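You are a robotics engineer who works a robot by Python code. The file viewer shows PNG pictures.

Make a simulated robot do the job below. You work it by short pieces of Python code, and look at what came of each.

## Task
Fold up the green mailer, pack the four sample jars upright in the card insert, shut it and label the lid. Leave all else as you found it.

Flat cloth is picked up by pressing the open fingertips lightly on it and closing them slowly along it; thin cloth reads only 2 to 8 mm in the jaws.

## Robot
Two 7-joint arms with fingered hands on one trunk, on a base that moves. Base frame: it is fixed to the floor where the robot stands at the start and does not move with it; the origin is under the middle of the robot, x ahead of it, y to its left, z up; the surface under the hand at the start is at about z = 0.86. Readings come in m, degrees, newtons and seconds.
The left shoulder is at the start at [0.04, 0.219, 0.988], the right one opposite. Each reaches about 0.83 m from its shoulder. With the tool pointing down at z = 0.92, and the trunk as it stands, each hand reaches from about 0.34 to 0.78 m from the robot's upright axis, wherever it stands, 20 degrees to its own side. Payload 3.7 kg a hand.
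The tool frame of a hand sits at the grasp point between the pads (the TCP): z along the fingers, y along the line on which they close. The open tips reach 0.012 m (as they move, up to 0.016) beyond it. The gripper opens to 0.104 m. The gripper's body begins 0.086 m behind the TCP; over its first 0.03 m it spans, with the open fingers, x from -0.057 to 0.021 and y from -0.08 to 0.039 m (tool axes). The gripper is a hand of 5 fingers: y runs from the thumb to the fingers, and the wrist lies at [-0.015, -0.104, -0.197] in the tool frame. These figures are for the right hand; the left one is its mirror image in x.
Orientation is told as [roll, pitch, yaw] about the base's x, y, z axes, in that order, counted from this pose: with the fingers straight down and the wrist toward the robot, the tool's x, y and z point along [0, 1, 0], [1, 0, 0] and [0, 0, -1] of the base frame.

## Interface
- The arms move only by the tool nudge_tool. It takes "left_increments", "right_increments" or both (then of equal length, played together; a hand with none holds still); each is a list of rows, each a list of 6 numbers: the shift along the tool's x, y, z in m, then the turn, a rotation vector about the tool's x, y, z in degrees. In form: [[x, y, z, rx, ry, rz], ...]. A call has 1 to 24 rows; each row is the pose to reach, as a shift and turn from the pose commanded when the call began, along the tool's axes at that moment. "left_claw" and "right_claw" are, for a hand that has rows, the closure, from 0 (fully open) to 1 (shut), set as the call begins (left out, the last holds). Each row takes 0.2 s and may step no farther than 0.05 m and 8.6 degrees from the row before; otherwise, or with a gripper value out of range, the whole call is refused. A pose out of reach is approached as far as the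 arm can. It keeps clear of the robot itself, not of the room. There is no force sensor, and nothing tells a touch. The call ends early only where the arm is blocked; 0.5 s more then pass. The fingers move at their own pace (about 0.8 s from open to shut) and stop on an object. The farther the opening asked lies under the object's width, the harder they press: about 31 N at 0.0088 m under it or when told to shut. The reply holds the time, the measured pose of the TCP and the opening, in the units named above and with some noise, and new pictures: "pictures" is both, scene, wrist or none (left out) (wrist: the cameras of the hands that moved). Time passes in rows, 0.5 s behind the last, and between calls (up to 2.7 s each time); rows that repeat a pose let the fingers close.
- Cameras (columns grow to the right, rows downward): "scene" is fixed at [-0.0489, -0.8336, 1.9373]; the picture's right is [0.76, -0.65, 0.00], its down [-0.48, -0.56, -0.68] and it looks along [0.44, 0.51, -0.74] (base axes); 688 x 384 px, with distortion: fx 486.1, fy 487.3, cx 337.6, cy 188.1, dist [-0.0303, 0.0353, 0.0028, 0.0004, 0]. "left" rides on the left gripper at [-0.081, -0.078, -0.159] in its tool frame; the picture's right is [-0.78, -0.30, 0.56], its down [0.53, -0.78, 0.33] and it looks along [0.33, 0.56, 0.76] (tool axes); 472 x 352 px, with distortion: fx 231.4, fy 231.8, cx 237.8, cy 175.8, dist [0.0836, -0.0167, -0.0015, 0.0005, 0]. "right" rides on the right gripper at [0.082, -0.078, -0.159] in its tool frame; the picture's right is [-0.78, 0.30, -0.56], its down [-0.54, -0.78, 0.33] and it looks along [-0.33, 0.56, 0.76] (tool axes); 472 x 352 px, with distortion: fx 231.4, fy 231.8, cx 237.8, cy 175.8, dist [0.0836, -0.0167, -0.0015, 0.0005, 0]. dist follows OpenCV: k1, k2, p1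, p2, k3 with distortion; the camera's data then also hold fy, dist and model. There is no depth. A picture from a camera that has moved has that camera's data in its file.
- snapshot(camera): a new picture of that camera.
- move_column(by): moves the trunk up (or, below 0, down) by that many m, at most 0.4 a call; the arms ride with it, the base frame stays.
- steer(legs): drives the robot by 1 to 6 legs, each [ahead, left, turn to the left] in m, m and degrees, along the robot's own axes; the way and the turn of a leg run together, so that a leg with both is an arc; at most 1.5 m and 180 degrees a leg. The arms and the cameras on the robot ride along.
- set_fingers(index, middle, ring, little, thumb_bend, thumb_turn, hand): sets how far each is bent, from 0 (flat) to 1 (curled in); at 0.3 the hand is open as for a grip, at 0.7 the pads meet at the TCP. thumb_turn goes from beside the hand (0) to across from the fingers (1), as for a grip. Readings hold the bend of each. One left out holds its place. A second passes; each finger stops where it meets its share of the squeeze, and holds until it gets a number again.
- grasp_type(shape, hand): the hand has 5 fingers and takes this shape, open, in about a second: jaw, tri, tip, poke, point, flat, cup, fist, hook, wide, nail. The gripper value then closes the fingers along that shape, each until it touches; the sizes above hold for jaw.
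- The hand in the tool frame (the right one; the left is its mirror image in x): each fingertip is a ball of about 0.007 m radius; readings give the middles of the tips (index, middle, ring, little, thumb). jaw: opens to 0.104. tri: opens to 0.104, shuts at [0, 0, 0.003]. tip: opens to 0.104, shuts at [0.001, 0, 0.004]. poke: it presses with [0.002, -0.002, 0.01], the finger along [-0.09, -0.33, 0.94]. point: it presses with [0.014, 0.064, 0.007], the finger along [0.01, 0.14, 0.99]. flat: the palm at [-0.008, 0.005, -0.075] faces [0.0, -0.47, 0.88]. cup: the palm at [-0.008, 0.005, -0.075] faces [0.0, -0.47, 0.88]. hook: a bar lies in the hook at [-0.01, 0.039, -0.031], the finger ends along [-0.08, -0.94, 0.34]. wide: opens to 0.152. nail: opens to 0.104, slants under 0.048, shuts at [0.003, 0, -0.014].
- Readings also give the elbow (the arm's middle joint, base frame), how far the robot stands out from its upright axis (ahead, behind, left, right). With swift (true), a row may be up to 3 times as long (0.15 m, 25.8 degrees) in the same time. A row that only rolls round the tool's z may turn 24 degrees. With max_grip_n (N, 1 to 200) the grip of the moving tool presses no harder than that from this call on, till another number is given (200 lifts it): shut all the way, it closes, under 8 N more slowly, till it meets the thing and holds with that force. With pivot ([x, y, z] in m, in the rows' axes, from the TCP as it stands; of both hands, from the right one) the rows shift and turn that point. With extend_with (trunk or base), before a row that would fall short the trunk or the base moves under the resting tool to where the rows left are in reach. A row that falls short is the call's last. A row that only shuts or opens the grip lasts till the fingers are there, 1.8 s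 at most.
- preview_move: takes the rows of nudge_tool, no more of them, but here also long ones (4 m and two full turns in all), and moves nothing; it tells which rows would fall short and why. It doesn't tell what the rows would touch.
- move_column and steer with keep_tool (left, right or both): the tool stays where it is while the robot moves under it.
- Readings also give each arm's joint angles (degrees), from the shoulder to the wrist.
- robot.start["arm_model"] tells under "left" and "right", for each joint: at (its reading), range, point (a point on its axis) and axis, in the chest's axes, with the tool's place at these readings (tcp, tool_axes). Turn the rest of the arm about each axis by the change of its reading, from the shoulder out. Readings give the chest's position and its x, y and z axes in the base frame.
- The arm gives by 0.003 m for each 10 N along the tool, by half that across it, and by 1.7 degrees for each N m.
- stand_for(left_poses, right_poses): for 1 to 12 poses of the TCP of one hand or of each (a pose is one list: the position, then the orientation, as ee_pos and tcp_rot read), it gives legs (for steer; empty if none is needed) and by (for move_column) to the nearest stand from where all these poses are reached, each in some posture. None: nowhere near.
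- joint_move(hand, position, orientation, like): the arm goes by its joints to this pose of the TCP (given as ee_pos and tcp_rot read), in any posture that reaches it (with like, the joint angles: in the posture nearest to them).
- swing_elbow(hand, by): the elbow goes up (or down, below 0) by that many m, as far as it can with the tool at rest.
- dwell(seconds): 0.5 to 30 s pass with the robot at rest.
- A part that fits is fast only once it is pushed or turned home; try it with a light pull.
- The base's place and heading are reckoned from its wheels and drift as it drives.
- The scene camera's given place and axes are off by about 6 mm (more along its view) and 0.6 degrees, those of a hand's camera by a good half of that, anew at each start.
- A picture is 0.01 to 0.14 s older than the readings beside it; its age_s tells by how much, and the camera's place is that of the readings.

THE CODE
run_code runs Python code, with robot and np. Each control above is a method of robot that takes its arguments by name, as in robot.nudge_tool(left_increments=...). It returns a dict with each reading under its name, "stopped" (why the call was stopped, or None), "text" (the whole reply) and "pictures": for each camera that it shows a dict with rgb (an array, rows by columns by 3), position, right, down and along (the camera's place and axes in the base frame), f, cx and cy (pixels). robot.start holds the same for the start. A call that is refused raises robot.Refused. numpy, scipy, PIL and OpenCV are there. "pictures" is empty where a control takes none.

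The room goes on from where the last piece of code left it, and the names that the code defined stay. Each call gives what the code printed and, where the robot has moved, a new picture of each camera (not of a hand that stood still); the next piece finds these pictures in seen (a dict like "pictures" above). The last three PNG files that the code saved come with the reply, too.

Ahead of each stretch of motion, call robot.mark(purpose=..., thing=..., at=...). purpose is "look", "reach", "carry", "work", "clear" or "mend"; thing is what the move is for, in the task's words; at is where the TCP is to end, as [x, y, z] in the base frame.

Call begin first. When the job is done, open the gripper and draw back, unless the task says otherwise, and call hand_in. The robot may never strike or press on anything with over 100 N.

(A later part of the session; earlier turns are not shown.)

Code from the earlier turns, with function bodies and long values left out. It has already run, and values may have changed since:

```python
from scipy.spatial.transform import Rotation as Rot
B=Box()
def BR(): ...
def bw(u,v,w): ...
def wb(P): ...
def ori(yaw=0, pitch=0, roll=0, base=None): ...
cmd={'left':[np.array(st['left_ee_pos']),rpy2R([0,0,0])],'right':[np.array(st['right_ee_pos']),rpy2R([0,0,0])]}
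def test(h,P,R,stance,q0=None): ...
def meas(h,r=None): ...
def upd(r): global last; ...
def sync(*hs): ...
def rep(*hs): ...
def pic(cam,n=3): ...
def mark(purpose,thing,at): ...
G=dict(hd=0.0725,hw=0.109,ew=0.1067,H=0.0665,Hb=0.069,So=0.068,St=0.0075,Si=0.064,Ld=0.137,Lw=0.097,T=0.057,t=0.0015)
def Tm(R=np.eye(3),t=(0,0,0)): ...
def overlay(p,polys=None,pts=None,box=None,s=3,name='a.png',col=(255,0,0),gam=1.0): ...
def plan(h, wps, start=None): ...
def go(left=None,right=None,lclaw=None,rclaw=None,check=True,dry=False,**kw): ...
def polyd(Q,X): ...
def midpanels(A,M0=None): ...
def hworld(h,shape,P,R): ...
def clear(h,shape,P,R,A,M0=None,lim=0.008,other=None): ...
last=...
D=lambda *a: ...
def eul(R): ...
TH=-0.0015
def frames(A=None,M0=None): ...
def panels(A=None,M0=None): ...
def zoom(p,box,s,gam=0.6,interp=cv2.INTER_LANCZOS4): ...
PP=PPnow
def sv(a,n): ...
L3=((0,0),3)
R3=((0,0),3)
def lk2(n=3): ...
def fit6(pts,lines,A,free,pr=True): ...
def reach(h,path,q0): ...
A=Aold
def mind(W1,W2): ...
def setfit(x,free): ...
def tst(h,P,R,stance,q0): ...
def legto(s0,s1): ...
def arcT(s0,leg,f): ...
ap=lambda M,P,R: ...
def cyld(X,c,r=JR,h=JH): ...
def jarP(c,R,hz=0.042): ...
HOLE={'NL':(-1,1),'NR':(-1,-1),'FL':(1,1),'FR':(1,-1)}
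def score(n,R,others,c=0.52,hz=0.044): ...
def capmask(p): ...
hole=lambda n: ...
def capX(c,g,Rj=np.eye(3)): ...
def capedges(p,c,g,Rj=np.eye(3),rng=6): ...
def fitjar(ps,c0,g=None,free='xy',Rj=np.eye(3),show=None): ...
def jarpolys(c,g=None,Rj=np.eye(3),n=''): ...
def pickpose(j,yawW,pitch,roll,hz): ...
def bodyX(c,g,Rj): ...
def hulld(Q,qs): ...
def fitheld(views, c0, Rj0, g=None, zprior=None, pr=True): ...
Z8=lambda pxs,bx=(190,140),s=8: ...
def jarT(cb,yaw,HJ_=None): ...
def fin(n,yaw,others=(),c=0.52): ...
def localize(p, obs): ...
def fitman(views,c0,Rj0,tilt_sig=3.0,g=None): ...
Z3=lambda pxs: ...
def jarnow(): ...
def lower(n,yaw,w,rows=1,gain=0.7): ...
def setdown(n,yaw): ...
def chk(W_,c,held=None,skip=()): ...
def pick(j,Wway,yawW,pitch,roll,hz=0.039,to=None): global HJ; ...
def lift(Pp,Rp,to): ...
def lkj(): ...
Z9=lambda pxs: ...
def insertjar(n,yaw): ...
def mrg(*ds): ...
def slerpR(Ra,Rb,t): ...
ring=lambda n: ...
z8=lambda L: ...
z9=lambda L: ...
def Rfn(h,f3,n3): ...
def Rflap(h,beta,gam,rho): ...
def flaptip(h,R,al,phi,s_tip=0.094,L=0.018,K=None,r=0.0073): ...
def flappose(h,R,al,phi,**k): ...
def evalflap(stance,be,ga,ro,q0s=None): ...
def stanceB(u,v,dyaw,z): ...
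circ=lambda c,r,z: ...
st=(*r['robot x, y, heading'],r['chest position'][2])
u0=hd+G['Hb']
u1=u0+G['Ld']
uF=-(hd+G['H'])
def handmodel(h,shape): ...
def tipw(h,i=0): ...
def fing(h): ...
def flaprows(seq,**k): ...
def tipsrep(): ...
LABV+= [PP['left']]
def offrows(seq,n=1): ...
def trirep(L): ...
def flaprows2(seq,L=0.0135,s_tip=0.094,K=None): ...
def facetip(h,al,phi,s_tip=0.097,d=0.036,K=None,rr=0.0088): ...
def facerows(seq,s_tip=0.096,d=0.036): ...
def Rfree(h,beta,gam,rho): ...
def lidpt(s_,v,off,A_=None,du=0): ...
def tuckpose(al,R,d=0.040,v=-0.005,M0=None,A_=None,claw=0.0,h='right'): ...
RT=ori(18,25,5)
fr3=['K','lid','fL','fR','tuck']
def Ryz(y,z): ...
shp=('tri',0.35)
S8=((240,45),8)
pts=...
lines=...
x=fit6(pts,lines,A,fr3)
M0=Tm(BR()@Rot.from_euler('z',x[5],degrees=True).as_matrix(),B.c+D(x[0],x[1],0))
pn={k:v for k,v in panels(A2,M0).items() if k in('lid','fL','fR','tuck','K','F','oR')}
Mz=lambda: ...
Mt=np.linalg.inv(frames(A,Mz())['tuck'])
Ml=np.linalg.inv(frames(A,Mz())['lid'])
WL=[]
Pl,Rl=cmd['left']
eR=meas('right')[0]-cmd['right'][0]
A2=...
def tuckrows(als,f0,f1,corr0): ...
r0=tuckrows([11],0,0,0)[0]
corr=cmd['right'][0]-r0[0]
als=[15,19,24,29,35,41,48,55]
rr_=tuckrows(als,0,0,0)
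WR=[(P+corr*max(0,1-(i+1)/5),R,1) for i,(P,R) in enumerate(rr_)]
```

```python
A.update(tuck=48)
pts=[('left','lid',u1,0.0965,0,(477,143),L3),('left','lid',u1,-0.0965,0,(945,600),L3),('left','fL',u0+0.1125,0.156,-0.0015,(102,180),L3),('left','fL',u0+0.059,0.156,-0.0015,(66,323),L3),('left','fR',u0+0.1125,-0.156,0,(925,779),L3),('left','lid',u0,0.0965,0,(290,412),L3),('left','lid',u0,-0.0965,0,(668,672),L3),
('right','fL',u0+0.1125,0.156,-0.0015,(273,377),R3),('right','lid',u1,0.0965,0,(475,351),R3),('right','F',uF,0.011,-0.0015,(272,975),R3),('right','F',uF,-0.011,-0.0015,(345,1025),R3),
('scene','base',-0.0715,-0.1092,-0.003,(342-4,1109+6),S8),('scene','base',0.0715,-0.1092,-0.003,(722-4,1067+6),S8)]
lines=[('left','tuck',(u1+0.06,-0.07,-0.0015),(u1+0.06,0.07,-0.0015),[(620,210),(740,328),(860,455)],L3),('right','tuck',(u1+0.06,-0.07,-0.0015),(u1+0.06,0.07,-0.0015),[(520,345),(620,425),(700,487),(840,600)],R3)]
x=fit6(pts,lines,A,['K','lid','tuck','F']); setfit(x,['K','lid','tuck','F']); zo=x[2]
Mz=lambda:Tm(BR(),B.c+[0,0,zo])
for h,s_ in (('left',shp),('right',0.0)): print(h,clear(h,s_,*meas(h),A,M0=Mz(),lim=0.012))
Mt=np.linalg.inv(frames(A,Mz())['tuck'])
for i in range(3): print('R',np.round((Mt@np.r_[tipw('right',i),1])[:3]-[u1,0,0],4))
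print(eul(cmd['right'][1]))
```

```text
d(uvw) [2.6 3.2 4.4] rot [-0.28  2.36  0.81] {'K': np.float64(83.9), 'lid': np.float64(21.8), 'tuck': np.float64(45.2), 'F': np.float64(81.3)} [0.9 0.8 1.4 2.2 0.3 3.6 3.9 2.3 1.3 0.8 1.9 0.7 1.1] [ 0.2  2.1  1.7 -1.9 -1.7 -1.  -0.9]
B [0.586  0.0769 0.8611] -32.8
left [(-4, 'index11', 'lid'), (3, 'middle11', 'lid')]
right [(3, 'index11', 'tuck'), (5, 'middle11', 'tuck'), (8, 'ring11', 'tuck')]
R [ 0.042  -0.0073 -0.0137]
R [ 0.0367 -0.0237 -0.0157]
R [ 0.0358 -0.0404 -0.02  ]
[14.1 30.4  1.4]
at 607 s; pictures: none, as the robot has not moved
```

```python
Mfit=Tm(BR()@Rot.from_rotvec([x[3],x[4],0],degrees=True).as_matrix(),B.c+[0,0,x[2]])
print(clear('right',0.0,*meas('right'),A,M0=Mfit,lim=0.012),clear('left',shp,*meas('left'),A,M0=Mfit,lim=0.012))
def trow(al):
    f=np.clip((al-46)/62,0,1); R=ori(14-4*f,30.4+8*f,1.4-1.4*f); return tuckpose(al,R,d=0.038-0.003*f,v=-0.022,M0=Mfit)
corr=cmd['right'][0]-trow(46)[0]; print(np.round(BR().T@corr,4))
als=[53,60,68,76,84,92,100,108]; Pl,Rl=cmd['left']; WR=[];WL=[]
for i,al in enumerate(als):
    P,R=trow(al); g=(i+1)/len(als); WR.append((P+corr*(1-0.3*g),R,1)); PL_=Pl+D(-0.002*g+0.007*g,0.004*g,-0.034*min(1,g*1.15)); WL.append((PL_,Rl,1)); A2={**A,'tuck':al}
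    print(al,np.round(wb(WR[-1][0]+R@handmodel('right',0.0)['middle'][-1,:3]),3),clear('left',shp,PL_,Rl,A2,M0=Mfit,lim=0.012)[:4], round(float(mind(hworld('right',0.0,P,R),hworld('left',shp,PL_,Rl))),3), round(float(min(cyld(np.vstack(list(hworld('left',shp,PL_,Rl).values())),hole(n)).min() for n in HOLE)),3))
go(left=WL,right=WR)
lk2(1); PP['scene']=pic('scene',1); sv(zoom(PP['scene'],(240,45,370,200),8,0.6),'c.png')
```

```text
[(-1, 'index11', 'tuck'), (0, 'middle11', 'tuck'), (4, 'ring11', 'tuck'), (12, 'little11', 'tuck')] [(2, 'index11', 'lid'), (9, 'middle11', 'lid')]
[-0.0042  0.0013 -0.0028]
53 [ 0.014 -0.02   0.225] [(0, 'index11', 'lid'), (6, 'middle11', 'lid')] 0.033 0.063
60 [ 0.012 -0.02   0.22 ] [(0, 'index11', 'lid'), (7, 'middle11', 'lid')] 0.036 0.058
68 [ 0.01  -0.02   0.215] [(1, 'index11', 'lid'), (7, 'middle11', 'lid')] 0.037 0.053
76 [ 0.009 -0.02   0.21 ] [(1, 'index11', 'lid'), (8, 'middle11', 'lid')] 0.038 0.048
84 [ 0.008 -0.02   0.204] [(2, 'index11', 'lid'), (8, 'middle11', 'lid')] 0.039 0.043
92 [ 0.009 -0.02   0.2  ] [(3, 'index11', 'lid'), (9, 'middle11', 'lid')] 0.038 0.038
100 [ 0.009 -0.02   0.195] [(3, 'index11', 'lid'), (9, 'middle11', 'lid'), (11, 'palm1', 'tuck')] 0.037 0.033
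108 [ 0.011 -0.02   0.191] [(2, 'index11', 'lid'), (4, 'palm1', 'tuck'), (9, 'middle11', 'lid')] 0.038 0.033
left tcp [0.585  0.0541 0.9966] box [ 0.0115 -0.0197  0.1355] err mm [-1.8 -1.5  0.9] deg [ 0.3  0.  -0.2] gap 0.0674 bend [0.44, 0.44, 0.95, 0.96, 0.44, 0.99] q [ 50  19 -41  83  51 -30  85]
right tcp [0.5413 0.0826 1.0236] box [-0.0407 -0.0194  0.1625] err mm [-1.  -1.4  4.1] deg [ 0.5 -0.8 -0.2] gap 0.0957 bend [0.36, 0.3, 0.3, 0.31, 0.34, 0.97] q [ 82  20 -81 104   9 -85  81]
at 615 s; pictures: scene, right, left, a.png, b.png, c.png
```

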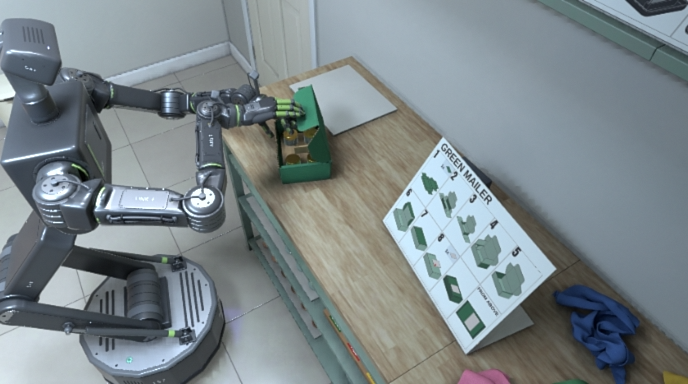

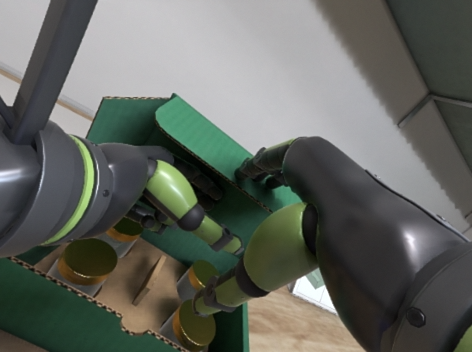

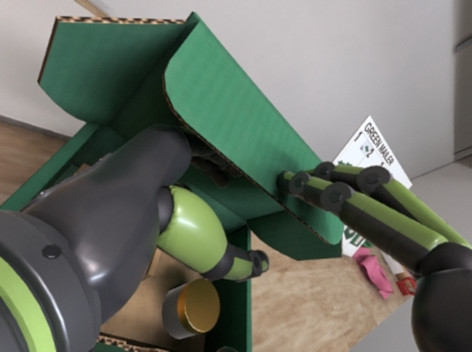

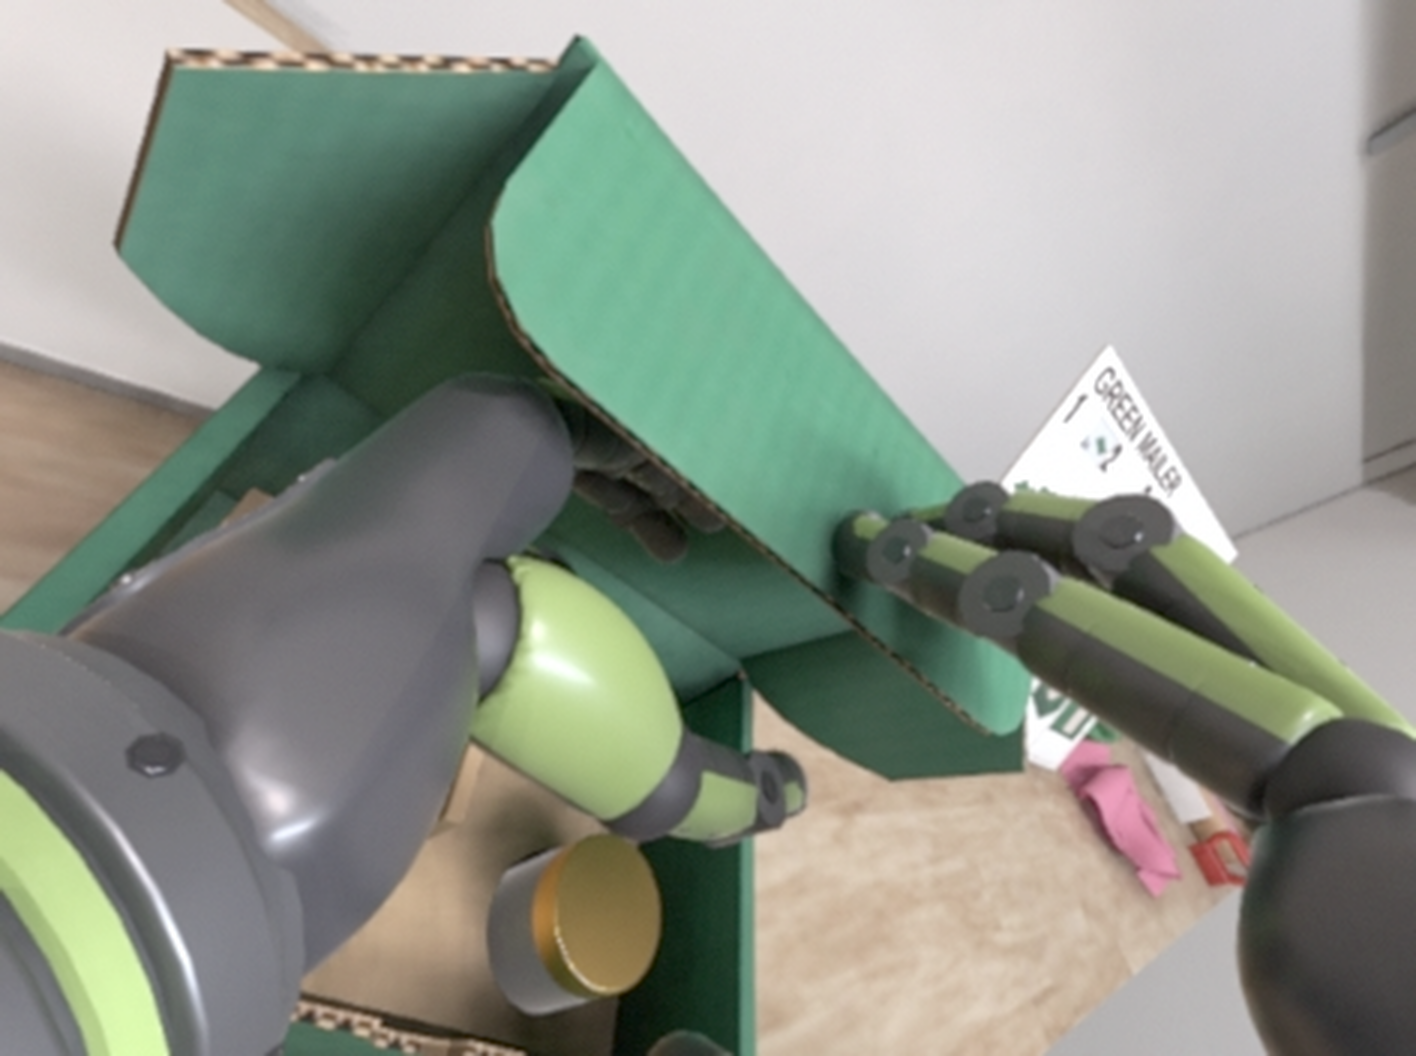

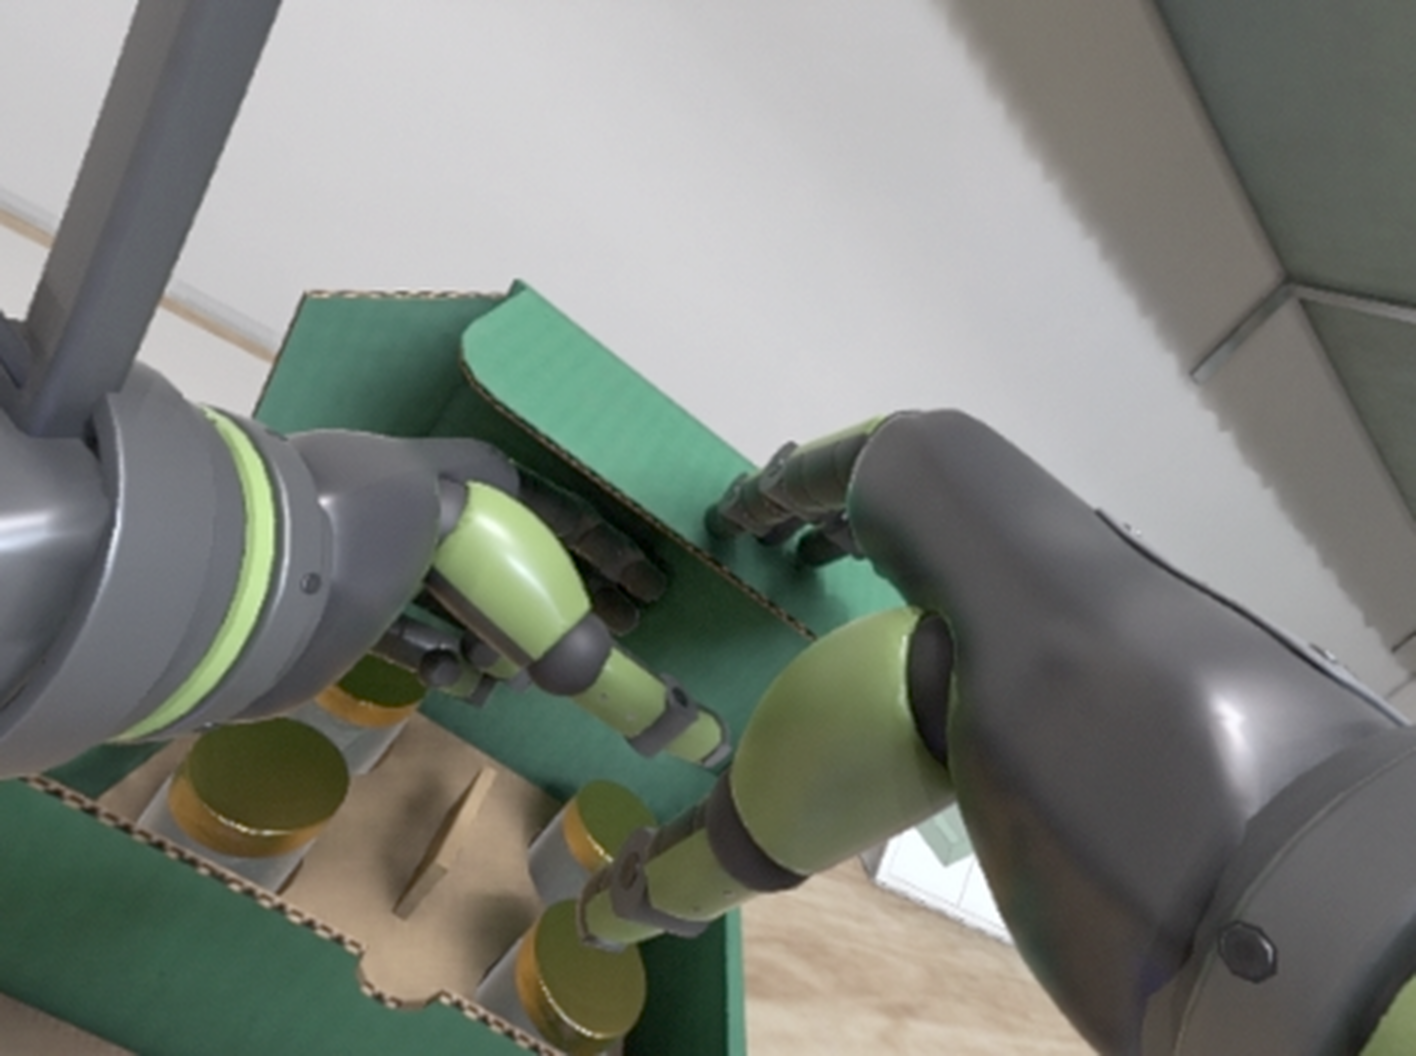

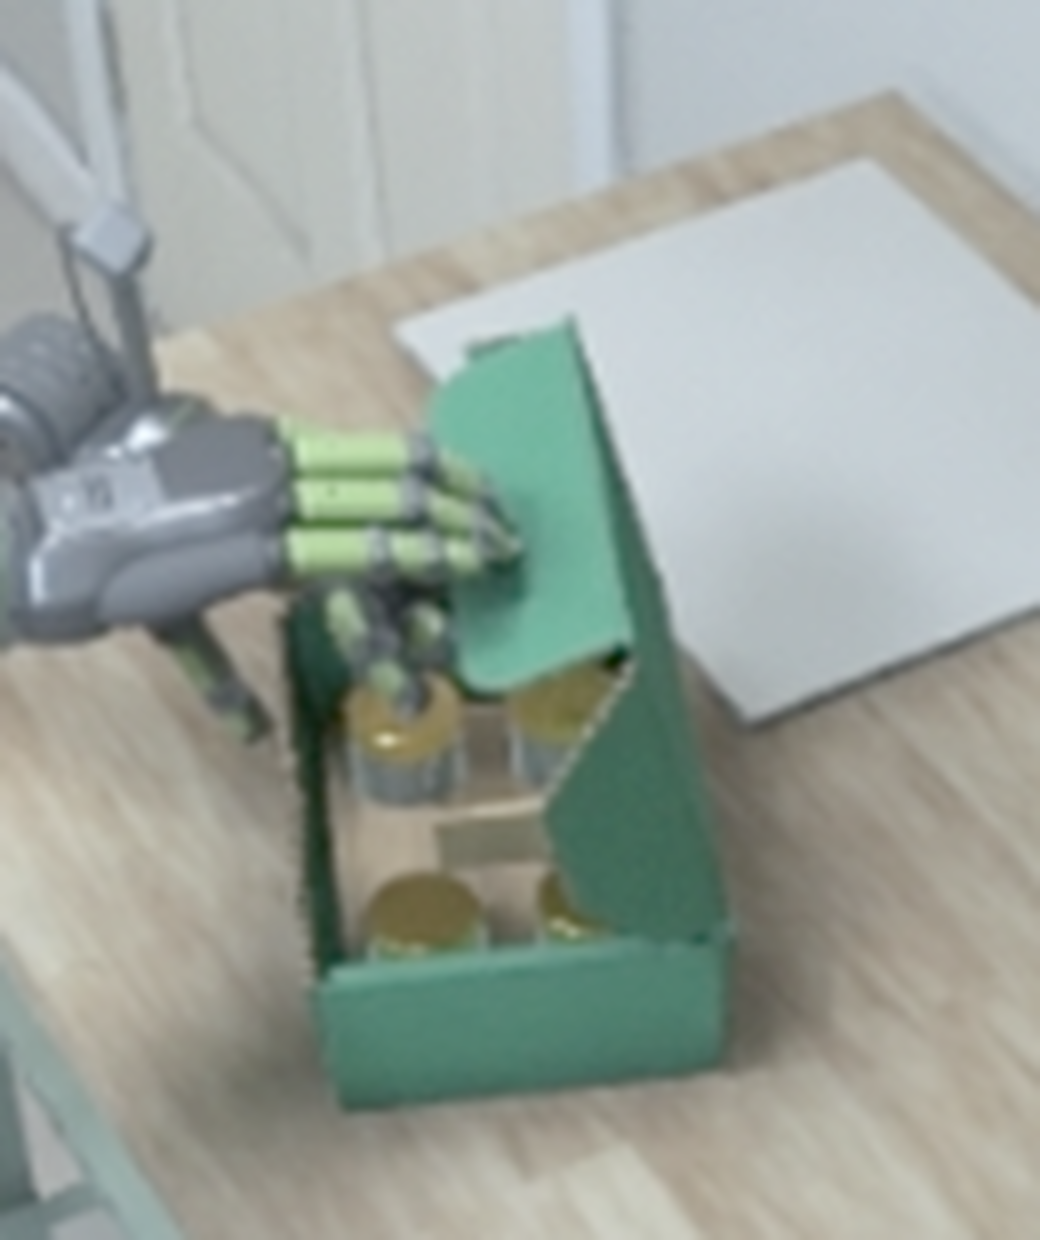

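```python
ZO=0.002
Mz=lambda:Tm(BR(),B.c+[0,0,ZO])
SH={'left':lambda c:('tri',c),'right':lambda c:c}
def lidA(phi,K=85,**k): return {**A,'K':K,'lid':180-phi-K,**k}
def corner(h,R,c,phi,al=96,s_t=0.1,K=85,d=None,M0=None):
    s=1 if h=='left' else -1; M0=Mz() if M0 is None else M0; A2=lidA(phi,K,fL=al,fR=al); M=frames(A2,M0)['lid']; es,ev,en=M[:3,0],s*M[:3,1],M[:3,2]
    hm=handmodel(h,SH[h](c)); t=hm['thumb'][-1,:3]; H0=(M@np.array([u0+s_t,s*G['Lw'],TH,1]))[:3]; a=np.radians(al); ed=np.cos(a)*ev+np.sin(a)*en; eo=np.sin(a)*ev-np.cos(a)*en
    pos=lambda d_:H0+d_*ed+0.0085*eo-R@t
    if d is None:
        Q=midpanels(A2,M0)['lid']; Fg=np.vstack([v for k,v in hm.items() if k in('index','middle','ring','little','palm')])
        for d in np.arange(0.0,0.06,0.0005):
            if (polyd(Q,pos(d)+Fg[:,:3]@R.T)-Fg[:,3]-0.0015).min()<=0: break
    return pos(d),R,d,A2
def oriS(h,yaw,pitch,roll): s=1 if h=='left' else -1; return ori(-s*yaw,pitch,-s*roll)
A['tuck']=58
for h in ('left','right'):
  for (y0,p0,r0),c in (((35,5,25),0.55),((45,10,25),0.5),((30,10,35),0.55),((45,20,20),0.5)):
    o=[];q=np.array(last[h+'_joint angles'],float)
    for phi in (87,70,52,34):
        R=Rot.from_rotvec(-BR()[:,1]*np.radians(0.55*(87-phi))).as_matrix()@oriS(h,y0,p0,r0)
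        P,R,d,A2=corner(h,R,c,phi,s_t=0.104-0.012*(87-phi)/53); q,e,mg,el=test(h,P,R,st,q)
        o.append((phi,round(d,3),int(mg) if e<0.002 else -1,[(a,b,c_) for a,b,c_ in clear(h,SH[h](c),P,R,A2,M0=Mz(),lim=0.004)][:5]))
    print(h,y0,p0,r0,c,np.round(q)); [print('   ',k) for k in o]
```

```text
left 35 5 25 0.55 [ 63.  24. -36.  65.  85. -58. -33.]
    (87, np.float64(0.037), -1, [(0, 'index11', 'lid'), (0, 'thumb15', 'fL')])
    (70, np.float64(0.038), -1, [(0, 'index11', 'lid'), (0, 'thumb15', 'fL')])
    (52, np.float64(0.036), 42, [(0, 'index11', 'lid'), (0, 'thumb15', 'fL')])
    (34, np.float64(0.035), 46, [(0, 'index11', 'lid'), (0, 'thumb15', 'fL')])
left 45 10 25 0.5 [ 65.  20. -33.  57.  91. -65. -49.]
    (87, np.float64(0.033), -1, [(0, 'index11', 'lid'), (0, 'thumb15', 'fL')])
    (70, np.float64(0.034), -1, [(0, 'index11', 'lid'), (0, 'thumb15', 'fL')])
    (52, np.float64(0.034), 36, [(0, 'index11', 'lid'), (0, 'thumb15', 'fL')])
    (34, np.float64(0.034), 43, [(0, 'index11', 'lid'), (0, 'thumb15', 'fL')])
left 30 10 35 0.55 [ 170.  -23.  -32.    2.   90.  -89. -172.]
    (87, np.float64(0.04), -1, [(0, 'index11', 'lid'), (0, 'thumb15', 'fL')])
    (70, np.float64(0.041), -1, [(0, 'index11', 'lid'), (0, 'thumb15', 'fL')])
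    (52, np.float64(0.041), -1, [(0, 'index11', 'lid'), (0, 'thumb15', 'fL')])
    (34, np.float64(0.04), -1, [(0, 'index11', 'lid'), (0, 'thumb15', 'fL'), (3, 'middle11', 'lid')])
left 45 20 20 0.5 [ 170.  -23.  -27.    2.   88. -114. -172.]
    (87, np.float64(0.032), -1, [(0, 'index11', 'lid'), (0, 'thumb15', 'fL'), (2, 'index9', 'tuck')])
    (70, np.float64(0.034), -1, [(0, 'index11', 'lid'), (0, 'thumb15', 'fL')])
    (52, np.float64(0.036), -1, [(0, 'index11', 'lid'), (0, 'thumb15', 'fL')])
    (34, np.float64(0.036), -1, [(0, 'index11', 'lid'), (0, 'thumb15', 'fL')])
right 35 5 25 0.55 [ 66.  37. -58.  91.  58. -42.  19.]
    (87, np.float64(0.037), 31, [(0, 'index11', 'lid'), (0, 'thumb15', 'fR')])
    (70, np.float64(0.038), 49, [(0, 'index11', 'lid'), (0, 'thumb15', 'fR')])
    (52, np.float64(0.036), 56, [(0, 'index11', 'lid'), (0, 'thumb15', 'fR')])
    (34, np.float64(0.035), 53, [(0, 'index11', 'lid'), (0, 'thumb15', 'fR')])
right 45 10 25 0.5 [ 62.  33. -49.  86.  71. -45.  -6.]
    (87, np.float64(0.033), 5, [(0, 'index11', 'lid'), (0, 'thumb15', 'fR')])
    (70, np.float64(0.034), 45, [(0, 'index11', 'lid'), (0, 'thumb15', 'fR')])
    (52, np.float64(0.034), 52, [(0, 'index11', 'lid'), (0, 'thumb15', 'fR')])
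    (34, np.float64(0.034), 56, [(0, 'index11', 'lid'), (0, 'thumb15', 'fR')])
right 30 10 35 0.55 [ 56.  37. -48.  90.  68. -34.  10.]
    (87, np.float64(0.04), 42, [(0, 'index11', 'lid'), (0, 'thumb15', 'fR')])
    (70, np.float64(0.041), 52, [(0, 'index11', 'lid'), (0, 'thumb15', 'fR')])
    (52, np.float64(0.041), 57, [(0, 'index11', 'lid'), (0, 'thumb15', 'fR')])
    (34, np.float64(0.04), 54, [(0, 'index11', 'lid'), (0, 'thumb15', 'fR'), (3, 'middle11', 'lid')])
right 45 20 20 0.5 [ 57.  37. -50.  92.  67. -32.  -8.]
    (87, np.float64(0.032), 42, [(0, 'index11', 'lid'), (0, 'thumb15', 'fR'), (2, 'index9', 'tuck')])
    (70, np.float64(0.034), 52, [(0, 'index11', 'lid'), (0, 'thumb15', 'fR')])
    (52, np.float64(0.036), 57, [(0, 'index11', 'lid'), (0, 'thumb15', 'fR')])
    (34, np.float64(0.036), 51, [(0, 'index11', 'lid'), (0, 'thumb15', 'fR')])
at 615 s; pictures: none, as the robot has not moved
```

```python
def cornerR(h,y0,p0,r0,phi,kap=0.5): return Rot.from_rotvec(-BR()[:,1]*np.radians(kap*(87-phi))).as_matrix()@oriS(h,y0,p0,r0)
qL0=np.array([63,24,-36,65,85,-58,-33.]); qR0=np.array([66,37,-58,91,58,-42,19.])
for uu,vv,dy in ((-0.54,0,0),(-0.56,0,0),(-0.56,-0.02,-3),(-0.58,0,0)):
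    S=stanceB(uu,vv,dy,1.117); print(uu,vv,dy,np.round(S,3),'edge dist',round((0.398+0.172*S[1]-S[0])*0.9855,3))
    for h,q0 in (('left',qL0),('right',qR0)):
        for ypr in ((35,12,22),):
            o=[];q=q0
            for phi in (34,52,70,87):
                P,R,d,A2=corner(h,cornerR(h,*ypr,phi),0.55,phi); q,e,mg,el=test(h,P+(D(0.012,0,0) if phi==87 else 0),R,S,q); o.append((int(mg) if e<0.002 else -1,int(q[3])))
            print('   ',h,ypr,o)
    q=qR0;o=[]
    for P,R in ((bw(-0.043,0,0.138),ori(15,0,0)),(bw(-0.036,0,0.126),ori(15,28,0)),(bw(-0.05,0,0.098),ori(15,42,0)),(bw(-0.05,0,0.08),ori(15,-5,0))):
        q,e,mg,el=test('right',P,R,S,q); o.append((int(mg) if e<0.002 else -1,int(q[3])))
    print('    tuck',o,'backstop',tst('left',bw(0.07,0.05,0.05),ori(-40,10,-15),S,qL0))
```

```text
-0.54 0 0 [  0.132   0.369 -32.767   1.117] edge dist 0.325
    left (35, 12, 22) [(30, 113), (38, 105), (50, 93), (46, 72)]
    right (35, 12, 22) [(30, 113), (38, 105), (50, 93), (49, 72)]
    tuck [(33, 103), (21, 122), (16, 127), (33, 102)] backstop 47(e73)
-0.56 0 0 [  0.115   0.38  -32.767   1.117] edge dist 0.343
    left (35, 12, 22) [(35, 108), (43, 100), (52, 87), (46, 65)]
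    right (35, 12, 22) [(35, 108), (43, 100), (56, 87), (48, 65)]
    tuck [(34, 98), (25, 118), (20, 123), (34, 97)] backstop 44(e66)
-0.56 -0.02 -3 [  0.104   0.363 -35.767   1.117] edge dist 0.351
    left (35, 12, 22) [(33, 110), (41, 102), (51, 90), (45, 69)]
    right (35, 12, 22) [(38, 105), (46, 97), (53, 84), (43, 61)]
    tuck [(34, 93), (30, 113), (24, 119), (34, 92)] backstop 51(e70)
-0.58 0 0 [  0.098   0.391 -32.767   1.117] edge dist 0.362
    left (35, 12, 22) [(40, 103), (48, 95), (52, 81), (45, 57)]
    right (35, 12, 22) [(40, 103), (48, 95), (57, 81), (46, 57)]
    tuck [(34, 93), (30, 113), (23, 120), (35, 92)] backstop 41(e58)
at 615 s; pictures: none, as the robot has not moved
```

```python
S2=stanceB(-0.56,0,0,1.117); leg=legto(st[:3],S2[:3]); Tf=arcT(st[:3],leg,1.0); Ti=np.linalg.inv(Tf); print(leg)
Arest=lidA(87,84.5,fL=52,fR=52,tuck=58)
YPR=(35,12,22); PREG={};PRE0={}
for h,s in (('left',1),('right',-1)):
    R=cornerR(h,*YPR,87); P,_,d,_=corner(h,R,0.55,87,al=52,s_t=0.104,K=84.5,d=0.036)
    PREG[h]=(P+D(0.0,s*0.05,0.035),R); PRE0[h]=ap(Ti,*PREG[h]); print(h,np.round(wb(P),3),np.round(wb(PRE0[h][0]),3),eul(PRE0[h][1]))
    print([ (clear(h,SH[h](0.55),*ap(arcT(st[:3],leg,f),*PRE0[h]),Arest,M0=Mz(),lim=0.06) or [('-',)])[0] for f in np.linspace(0,1,6)])
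Pl,Rl=cmd['left']; Pr,Rr=cmd['right']
WL=[(Pl+D(-0.012,0.003,0.002),Rl,2),(Pl+D(-0.05,0.05,0.006),slerpR(Rl,PRE0['left'][1],0.1),2),(bw(-0.055,0.15,0.16),slerpR(Rl,PRE0['left'][1],0.5),4),(*PRE0['left'],5)]
WR=[(Pr+D(-0.002,0,0.035),Rr,2),(Pr+D(0,-0.03,0.068),slerpR(Rr,PRE0['right'][1],0.2),2),(bw(-0.03,-0.13,0.235),slerpR(Rr,PRE0['right'][1],0.6),4),(*PRE0['right'],5)]
plL=plan('left',WL); plR=plan('right',WR)
for i,(a,b) in enumerate(zip(plL,plR)):
    A_=Arest if i>1 else {**A,'tuck':85 if i==0 else 65}
    print(i,clear('left',('tri',0.45),*a,A_,M0=Mz(),lim=0.02)[:2],clear('right',0.0 if i<2 else 0.55,*b,A_,M0=Mz(),lim=0.02)[:2],round(float(mind(hworld('right',0.3,*b),hworld('left',('tri',0.45),*a))),3))
for h,pl in (('left',plL),('right',plR)):
    print(reach(h,pl,last[h+'_joint angles'])); print(max(round(float(np.degrees(Rot.from_matrix(a[1].T@b[1]).magnitude())),1) for a,b in zip([cmd[h]]+pl,pl)),max(round(float(np.linalg.norm(a[0]-b[0])),3) for a,b in zip([cmd[h]]+pl,pl)))
```

```text
[0.08839047220287848, 0.10426411563254709, -9.567069620360957]
left [0.074 0.11  0.183] [-0.041  0.152  0.218] [-25.4  12.  -22. ]
[(42, 'middle11', 'fL'), (31, 'middle11', 'fL'), (30, 'index11', 'fL'), (29, 'index11', 'fL'), (33, 'index11', 'fL'), (40, 'index11', 'lid')]
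right [ 0.074 -0.11   0.183] [ 0.012 -0.164  0.218] [44.6 12.  22. ]
[(29, 'middle11', 'fR'), (29, 'index11', 'fR'), (29, 'index11', 'fR'), (31, 'index11', 'fR'), (34, 'index11', 'lid'), (40, 'index11', 'lid')]
0 [(7, 'index11', 'lid'), (14, 'middle11', 'lid')] [(3, 'middle11', 'tuck'), (4, 'index11', 'tuck')] 0.022
1 [(13, 'index11', 'lid'), (19, 'middle11', 'lid')] [(9, 'index11', 'tuck'), (10, 'middle11', 'tuck')] 0.023
2 [] [(20, 'ring10', 'tuck')] 0.042
3 [] [(14, 'ring11', 'tuck'), (18, 'middle11', 'tuck')] 0.079
4 [] [(13, 'ring11', 'tuck'), (15, 'middle11', 'tuck')] 0.127
5 [] [(15, 'middle11', 'tuck'), (19, 'ring11', 'tuck')] 0.166
6 [] [] 0.204
7 [] [] 0.244
8 [] [] 0.243
9 [] [] 0.242
10 [] [] 0.243
11 [] [] 0.245
12 [] [] 0.249
('42 42 47 52 55 58 58 53 49 46 43 41 39', array([ 83,  31, -47,  58,  93, -76,  -8]))
7.6 0.03
('30 29 34 39 39 41 44 48 54 53 50 45 40', array([ 84,  32, -50,  58,  96, -74,  -8]))
5.5 0.022
at 615 s; pictures: none, as the robot has not moved
```

```python
mark('clear','tuck flap of the green mailer',PRE0['right'][0])
go(left=WL[:2],right=WR[:2])
mark('reach','lid flaps of the green mailer',PREG['left'][0])
go(left=WL[2:],right=WR[2:],lclaw=0.55,rclaw=0.55)
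r=upd(robot.steer(legs=[leg])); print(r['stopped'],r['robot x, y, heading'],r['chest position'])
sync('left','right'); rep('left','right'); st=(*r['robot x, y, heading'],r['chest position'][2])
print(last['left_fingertips'],last['right_fingertips'])
lk2(4); PP['scene']=pic('scene',3); sv(zoom(PP['scene'],(240,45,370,200),8,0.6),'c.png')
```

```text
left tcp [0.5708 0.1234 1.0018] box [-0.038   0.0309  0.1407] err mm [-1.3 -1.   0.1] deg [0.2 0.  0. ] gap 0.0673 bend [0.44, 0.44, 0.95, 0.96, 0.44, 0.99] q [ 48  33 -41  94  63 -32  76]
right tcp [0.5236 0.0575 1.0893] box [-0.042  -0.0501  0.2282] err mm [-2.2 -2.1  1.8] deg [ 0.3  0.  -0.1] gap 0.0963 bend [0.31, 0.3, 0.3, 0.31, 0.34, 0.97] q [ 88  29 -72 106  30 -76  69]
left tcp [0.6314 0.227  1.0783] box [-0.0431  0.1508  0.2172] err mm [-2.2 -1.3 -0.4] deg [ 0.1  0.3 -0.1] gap 0.0451 bend [0.52, 0.52, 0.95, 0.96, 0.54, 1.0] q [ 82  33 -46  62  92 -76  -6]
right tcp [ 0.5043 -0.0694  1.08  ] box [ 0.0104 -0.1672  0.2189] err mm [-1.9 -3.5  1.3] deg [ 0.3 -0.  -0.2] gap 0.0461 bend [0.52, 0.52, 0.52, 0.52, 0.53, 1.0] q [ 87  36 -58  62 102 -70  -7]
None [0.1169, 0.3792, -32.7] [0.1211, 0.3786, 1.1177]
left tcp [0.7335 0.1723 1.0794] box [0.0724 0.1601 0.2183] err mm [0. 0. 0.] deg [0. 0. 0.] gap 0.0451 bend [0.52, 0.52, 0.95, 0.96, 0.54, 1.0] q [ 82  33 -46  62  92 -76  -6]
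right tcp [ 0.5593 -0.0969  1.0803] box [ 0.0716 -0.1606  0.2192] err mm [0. 0. 0.] deg [0. 0. 0.] gap 0.0461 bend [0.52, 0.52, 0.52, 0.52, 0.53, 1.0] q [ 87  36 -58  62 102 -70  -7]
[[-0.0094, 0.0293, 0.0038], [0.009, 0.0298, 0.0038], [0.0254, -0.0068, -0.0553], [0.0366, -0.0085, -0.0626], [0.0004, -0.0319, 0.0031]] [[0.006, 0.0305, 0.0047], [-0.0111, 0.0299, 0.0044], [-0.0287, 0.031, -0.0005], [-0.0431, 0.0326, -0.0113], [-0.0011, -0.0307, 0.0027]]
at 621 s; pictures: scene, right, left, a.png, b.png, c.png
```

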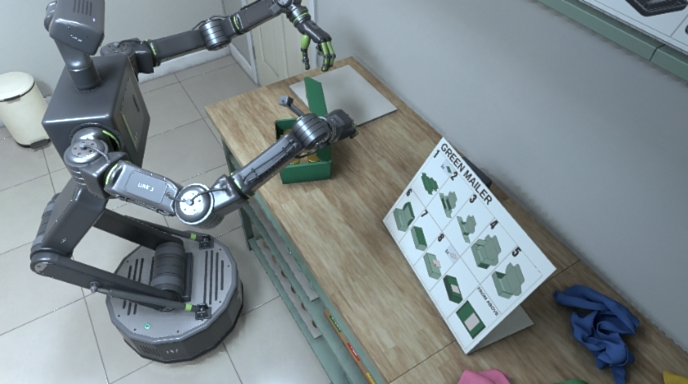

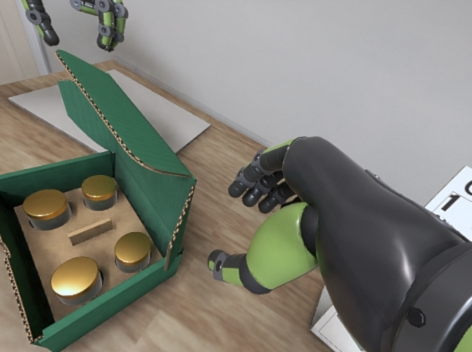

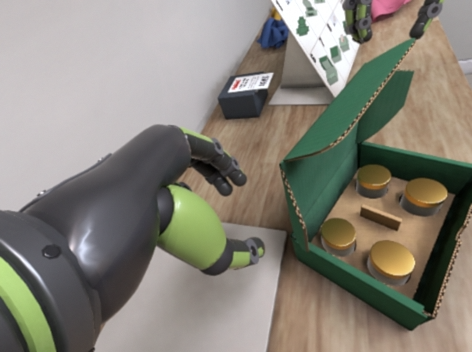

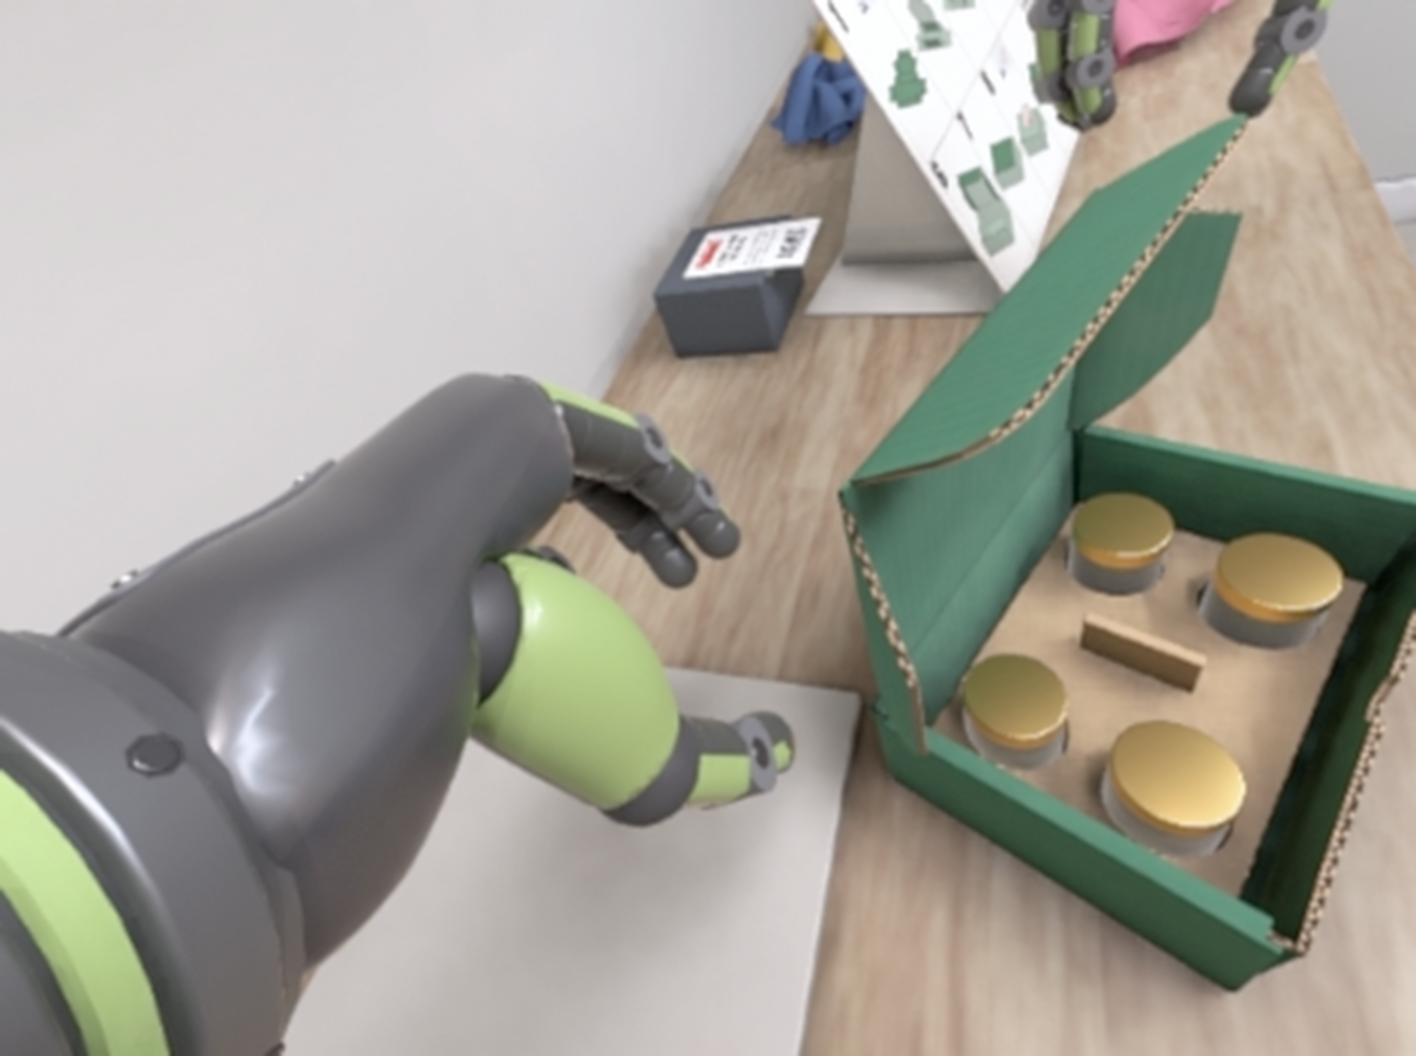

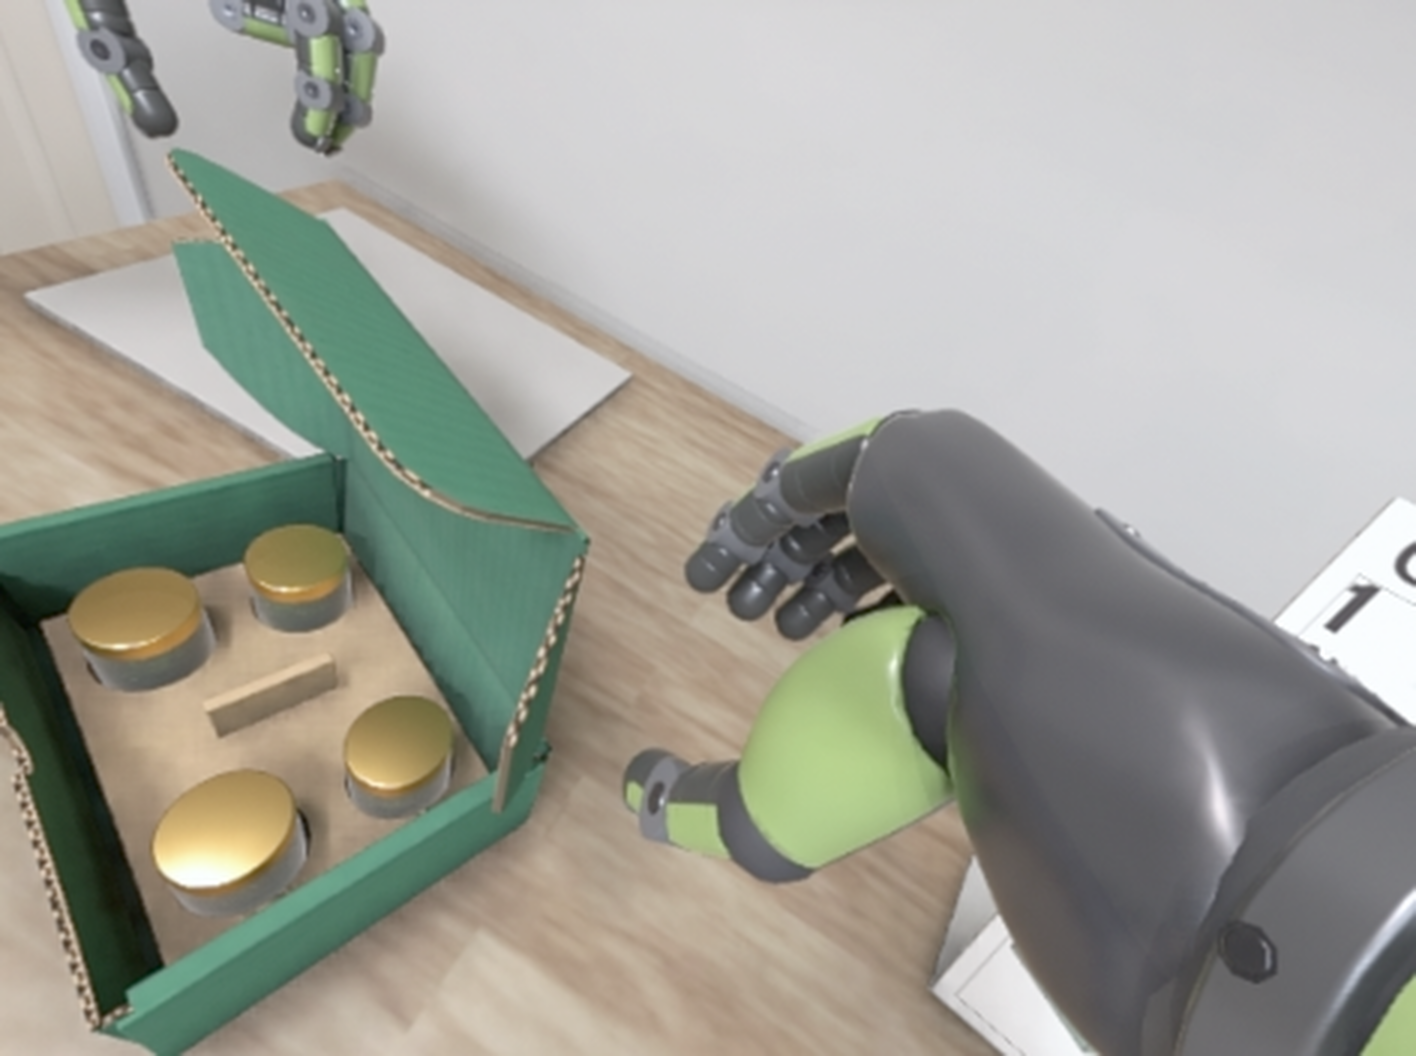

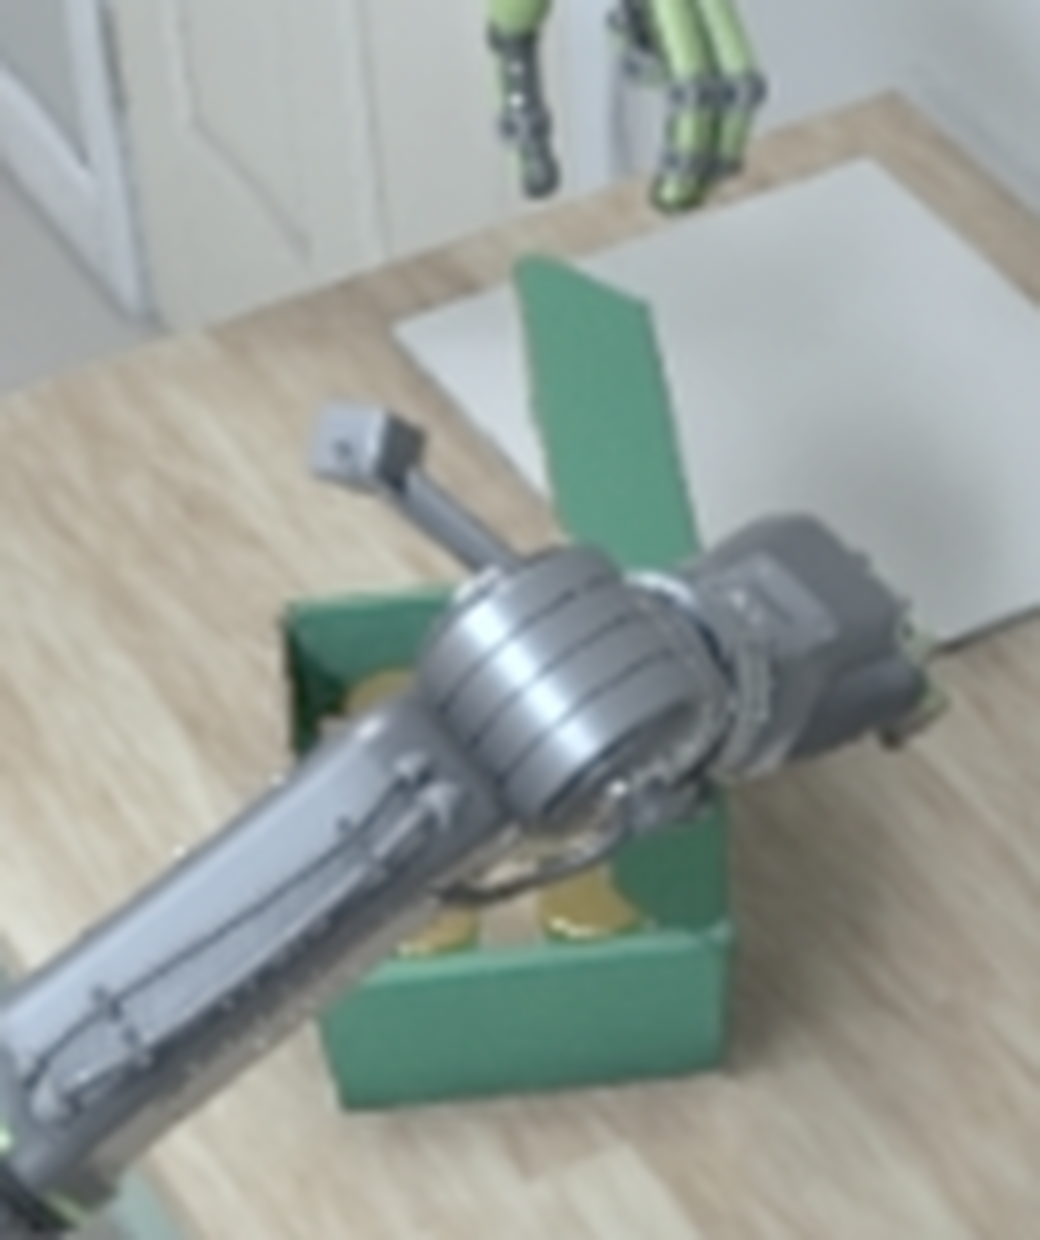

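```python
LABV.append(PP['left']); A=dict(Arest)
o=trirep((('lidL',(843,490),(327,220)),('lidR',(1094,190),(586,541)),('flapL',(914,678),(175,243)),('flapR',(1240,212),(510,740)),('lowL',(924,748),(203,346)),('lowR',(1213,311),(498,810))))
pts=[('left','lid',u1,0.0965,-0.0015,(843,490),L3),('left','fL',u0+0.1125,0.156,-0.0015,(914,678),L3),('left','fL',u0+0.059,0.156,-0.0015,(924,748),L3),('left','fR',u0+0.1125,-0.156,0,(1240,212),L3),('left','fR',u0+0.059,-0.156,0,(1213,311),L3),
('left','F',uF,0.1037,-0.0015,(1300,953),L3),('left','base',-0.069,0.1092,-0.003,(1235,990),L3),('left','base',0.0705,0.1092,-0.003,(893,775),L3),('left','lid',u0,-0.0965,0,(1074,431),L3),
('right','lid',u1,-0.0965,-0.0015,(586,541),R3),('right','fR',u0+0.1125,-0.156,-0.0015,(510,740),R3),('right','fR',u0+0.059,-0.156,-0.0015,(498,810),R3),('right','fL',u0+0.1125,0.156,0,(175,243),R3),('right','fL',u0+0.059,0.156,0,(203,346),R3),
('right','F',uF,-0.1037,-0.0015,(97,1026),R3),('right','base',0.0705,-0.1092,-0.003,(528,818),R3),('right','lid',u0,0.0965,0,(345,458),R3)]
lines=[('left','tuck',(u1+0.06,-0.07,-0.0015),(u1+0.06,0.07,-0.0015),[(1030,410),(1110,305),(1200,180)],L3),('right','tuck',(u1+0.06,-0.07,-0.0015),(u1+0.06,0.07,-0.0015),[(200,205),(290,325),(380,445)],R3)]
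fr4=['K','lid','fL','fR','tuck','F']; x=fit6(pts,lines,A,fr4)
pn={k:v for k,v in panels(A,Mz()).items() if k in('lid','fL','fR','tuck','K','F','oL','oR')}
overlay(PP['left'],pn,box=(260,20,472,352),s=3.5,name='a.png',gam=0.7); overlay(PP['right'],pn,box=(0,20,212,352),s=3.5,name='b.png',gam=0.7)
```

```text
lidL [0.0758 0.0913 0.2084] [0.1, 0.1]
lidR [ 0.0757 -0.1005  0.2079] [1.4, 1.4]
flapL [0.0307 0.128  0.18  ] [0.7, 0.7]
flapR [ 0.0307 -0.1367  0.1809] [0.5, 0.5]
lowL [0.0311 0.1278 0.13  ] [1.3, 1.3]
lowR [ 0.0307 -0.1376  0.1322] [0.4, 0.4]
d(uvw) [ 0.8 -3.5  2.2] rot [ 0.21 -1.46  0.01] {'K': np.float64(82.6), 'lid': np.float64(7.0), 'fL': np.float64(51.5), 'fR': np.float64(51.9), 'tuck': np.float64(57.7), 'F': np.float64(85.0)} [1.1 0.3 2.3 2.1 3.  0.7 6.4 2.5 3.3 2.6 0.3 0.8 3.  0.3 0.3 2.  3.5] [ 0.4  0.3  1.4 -1.  -0.7 -0.2]
at 621 s; pictures: a.png, b.png
```

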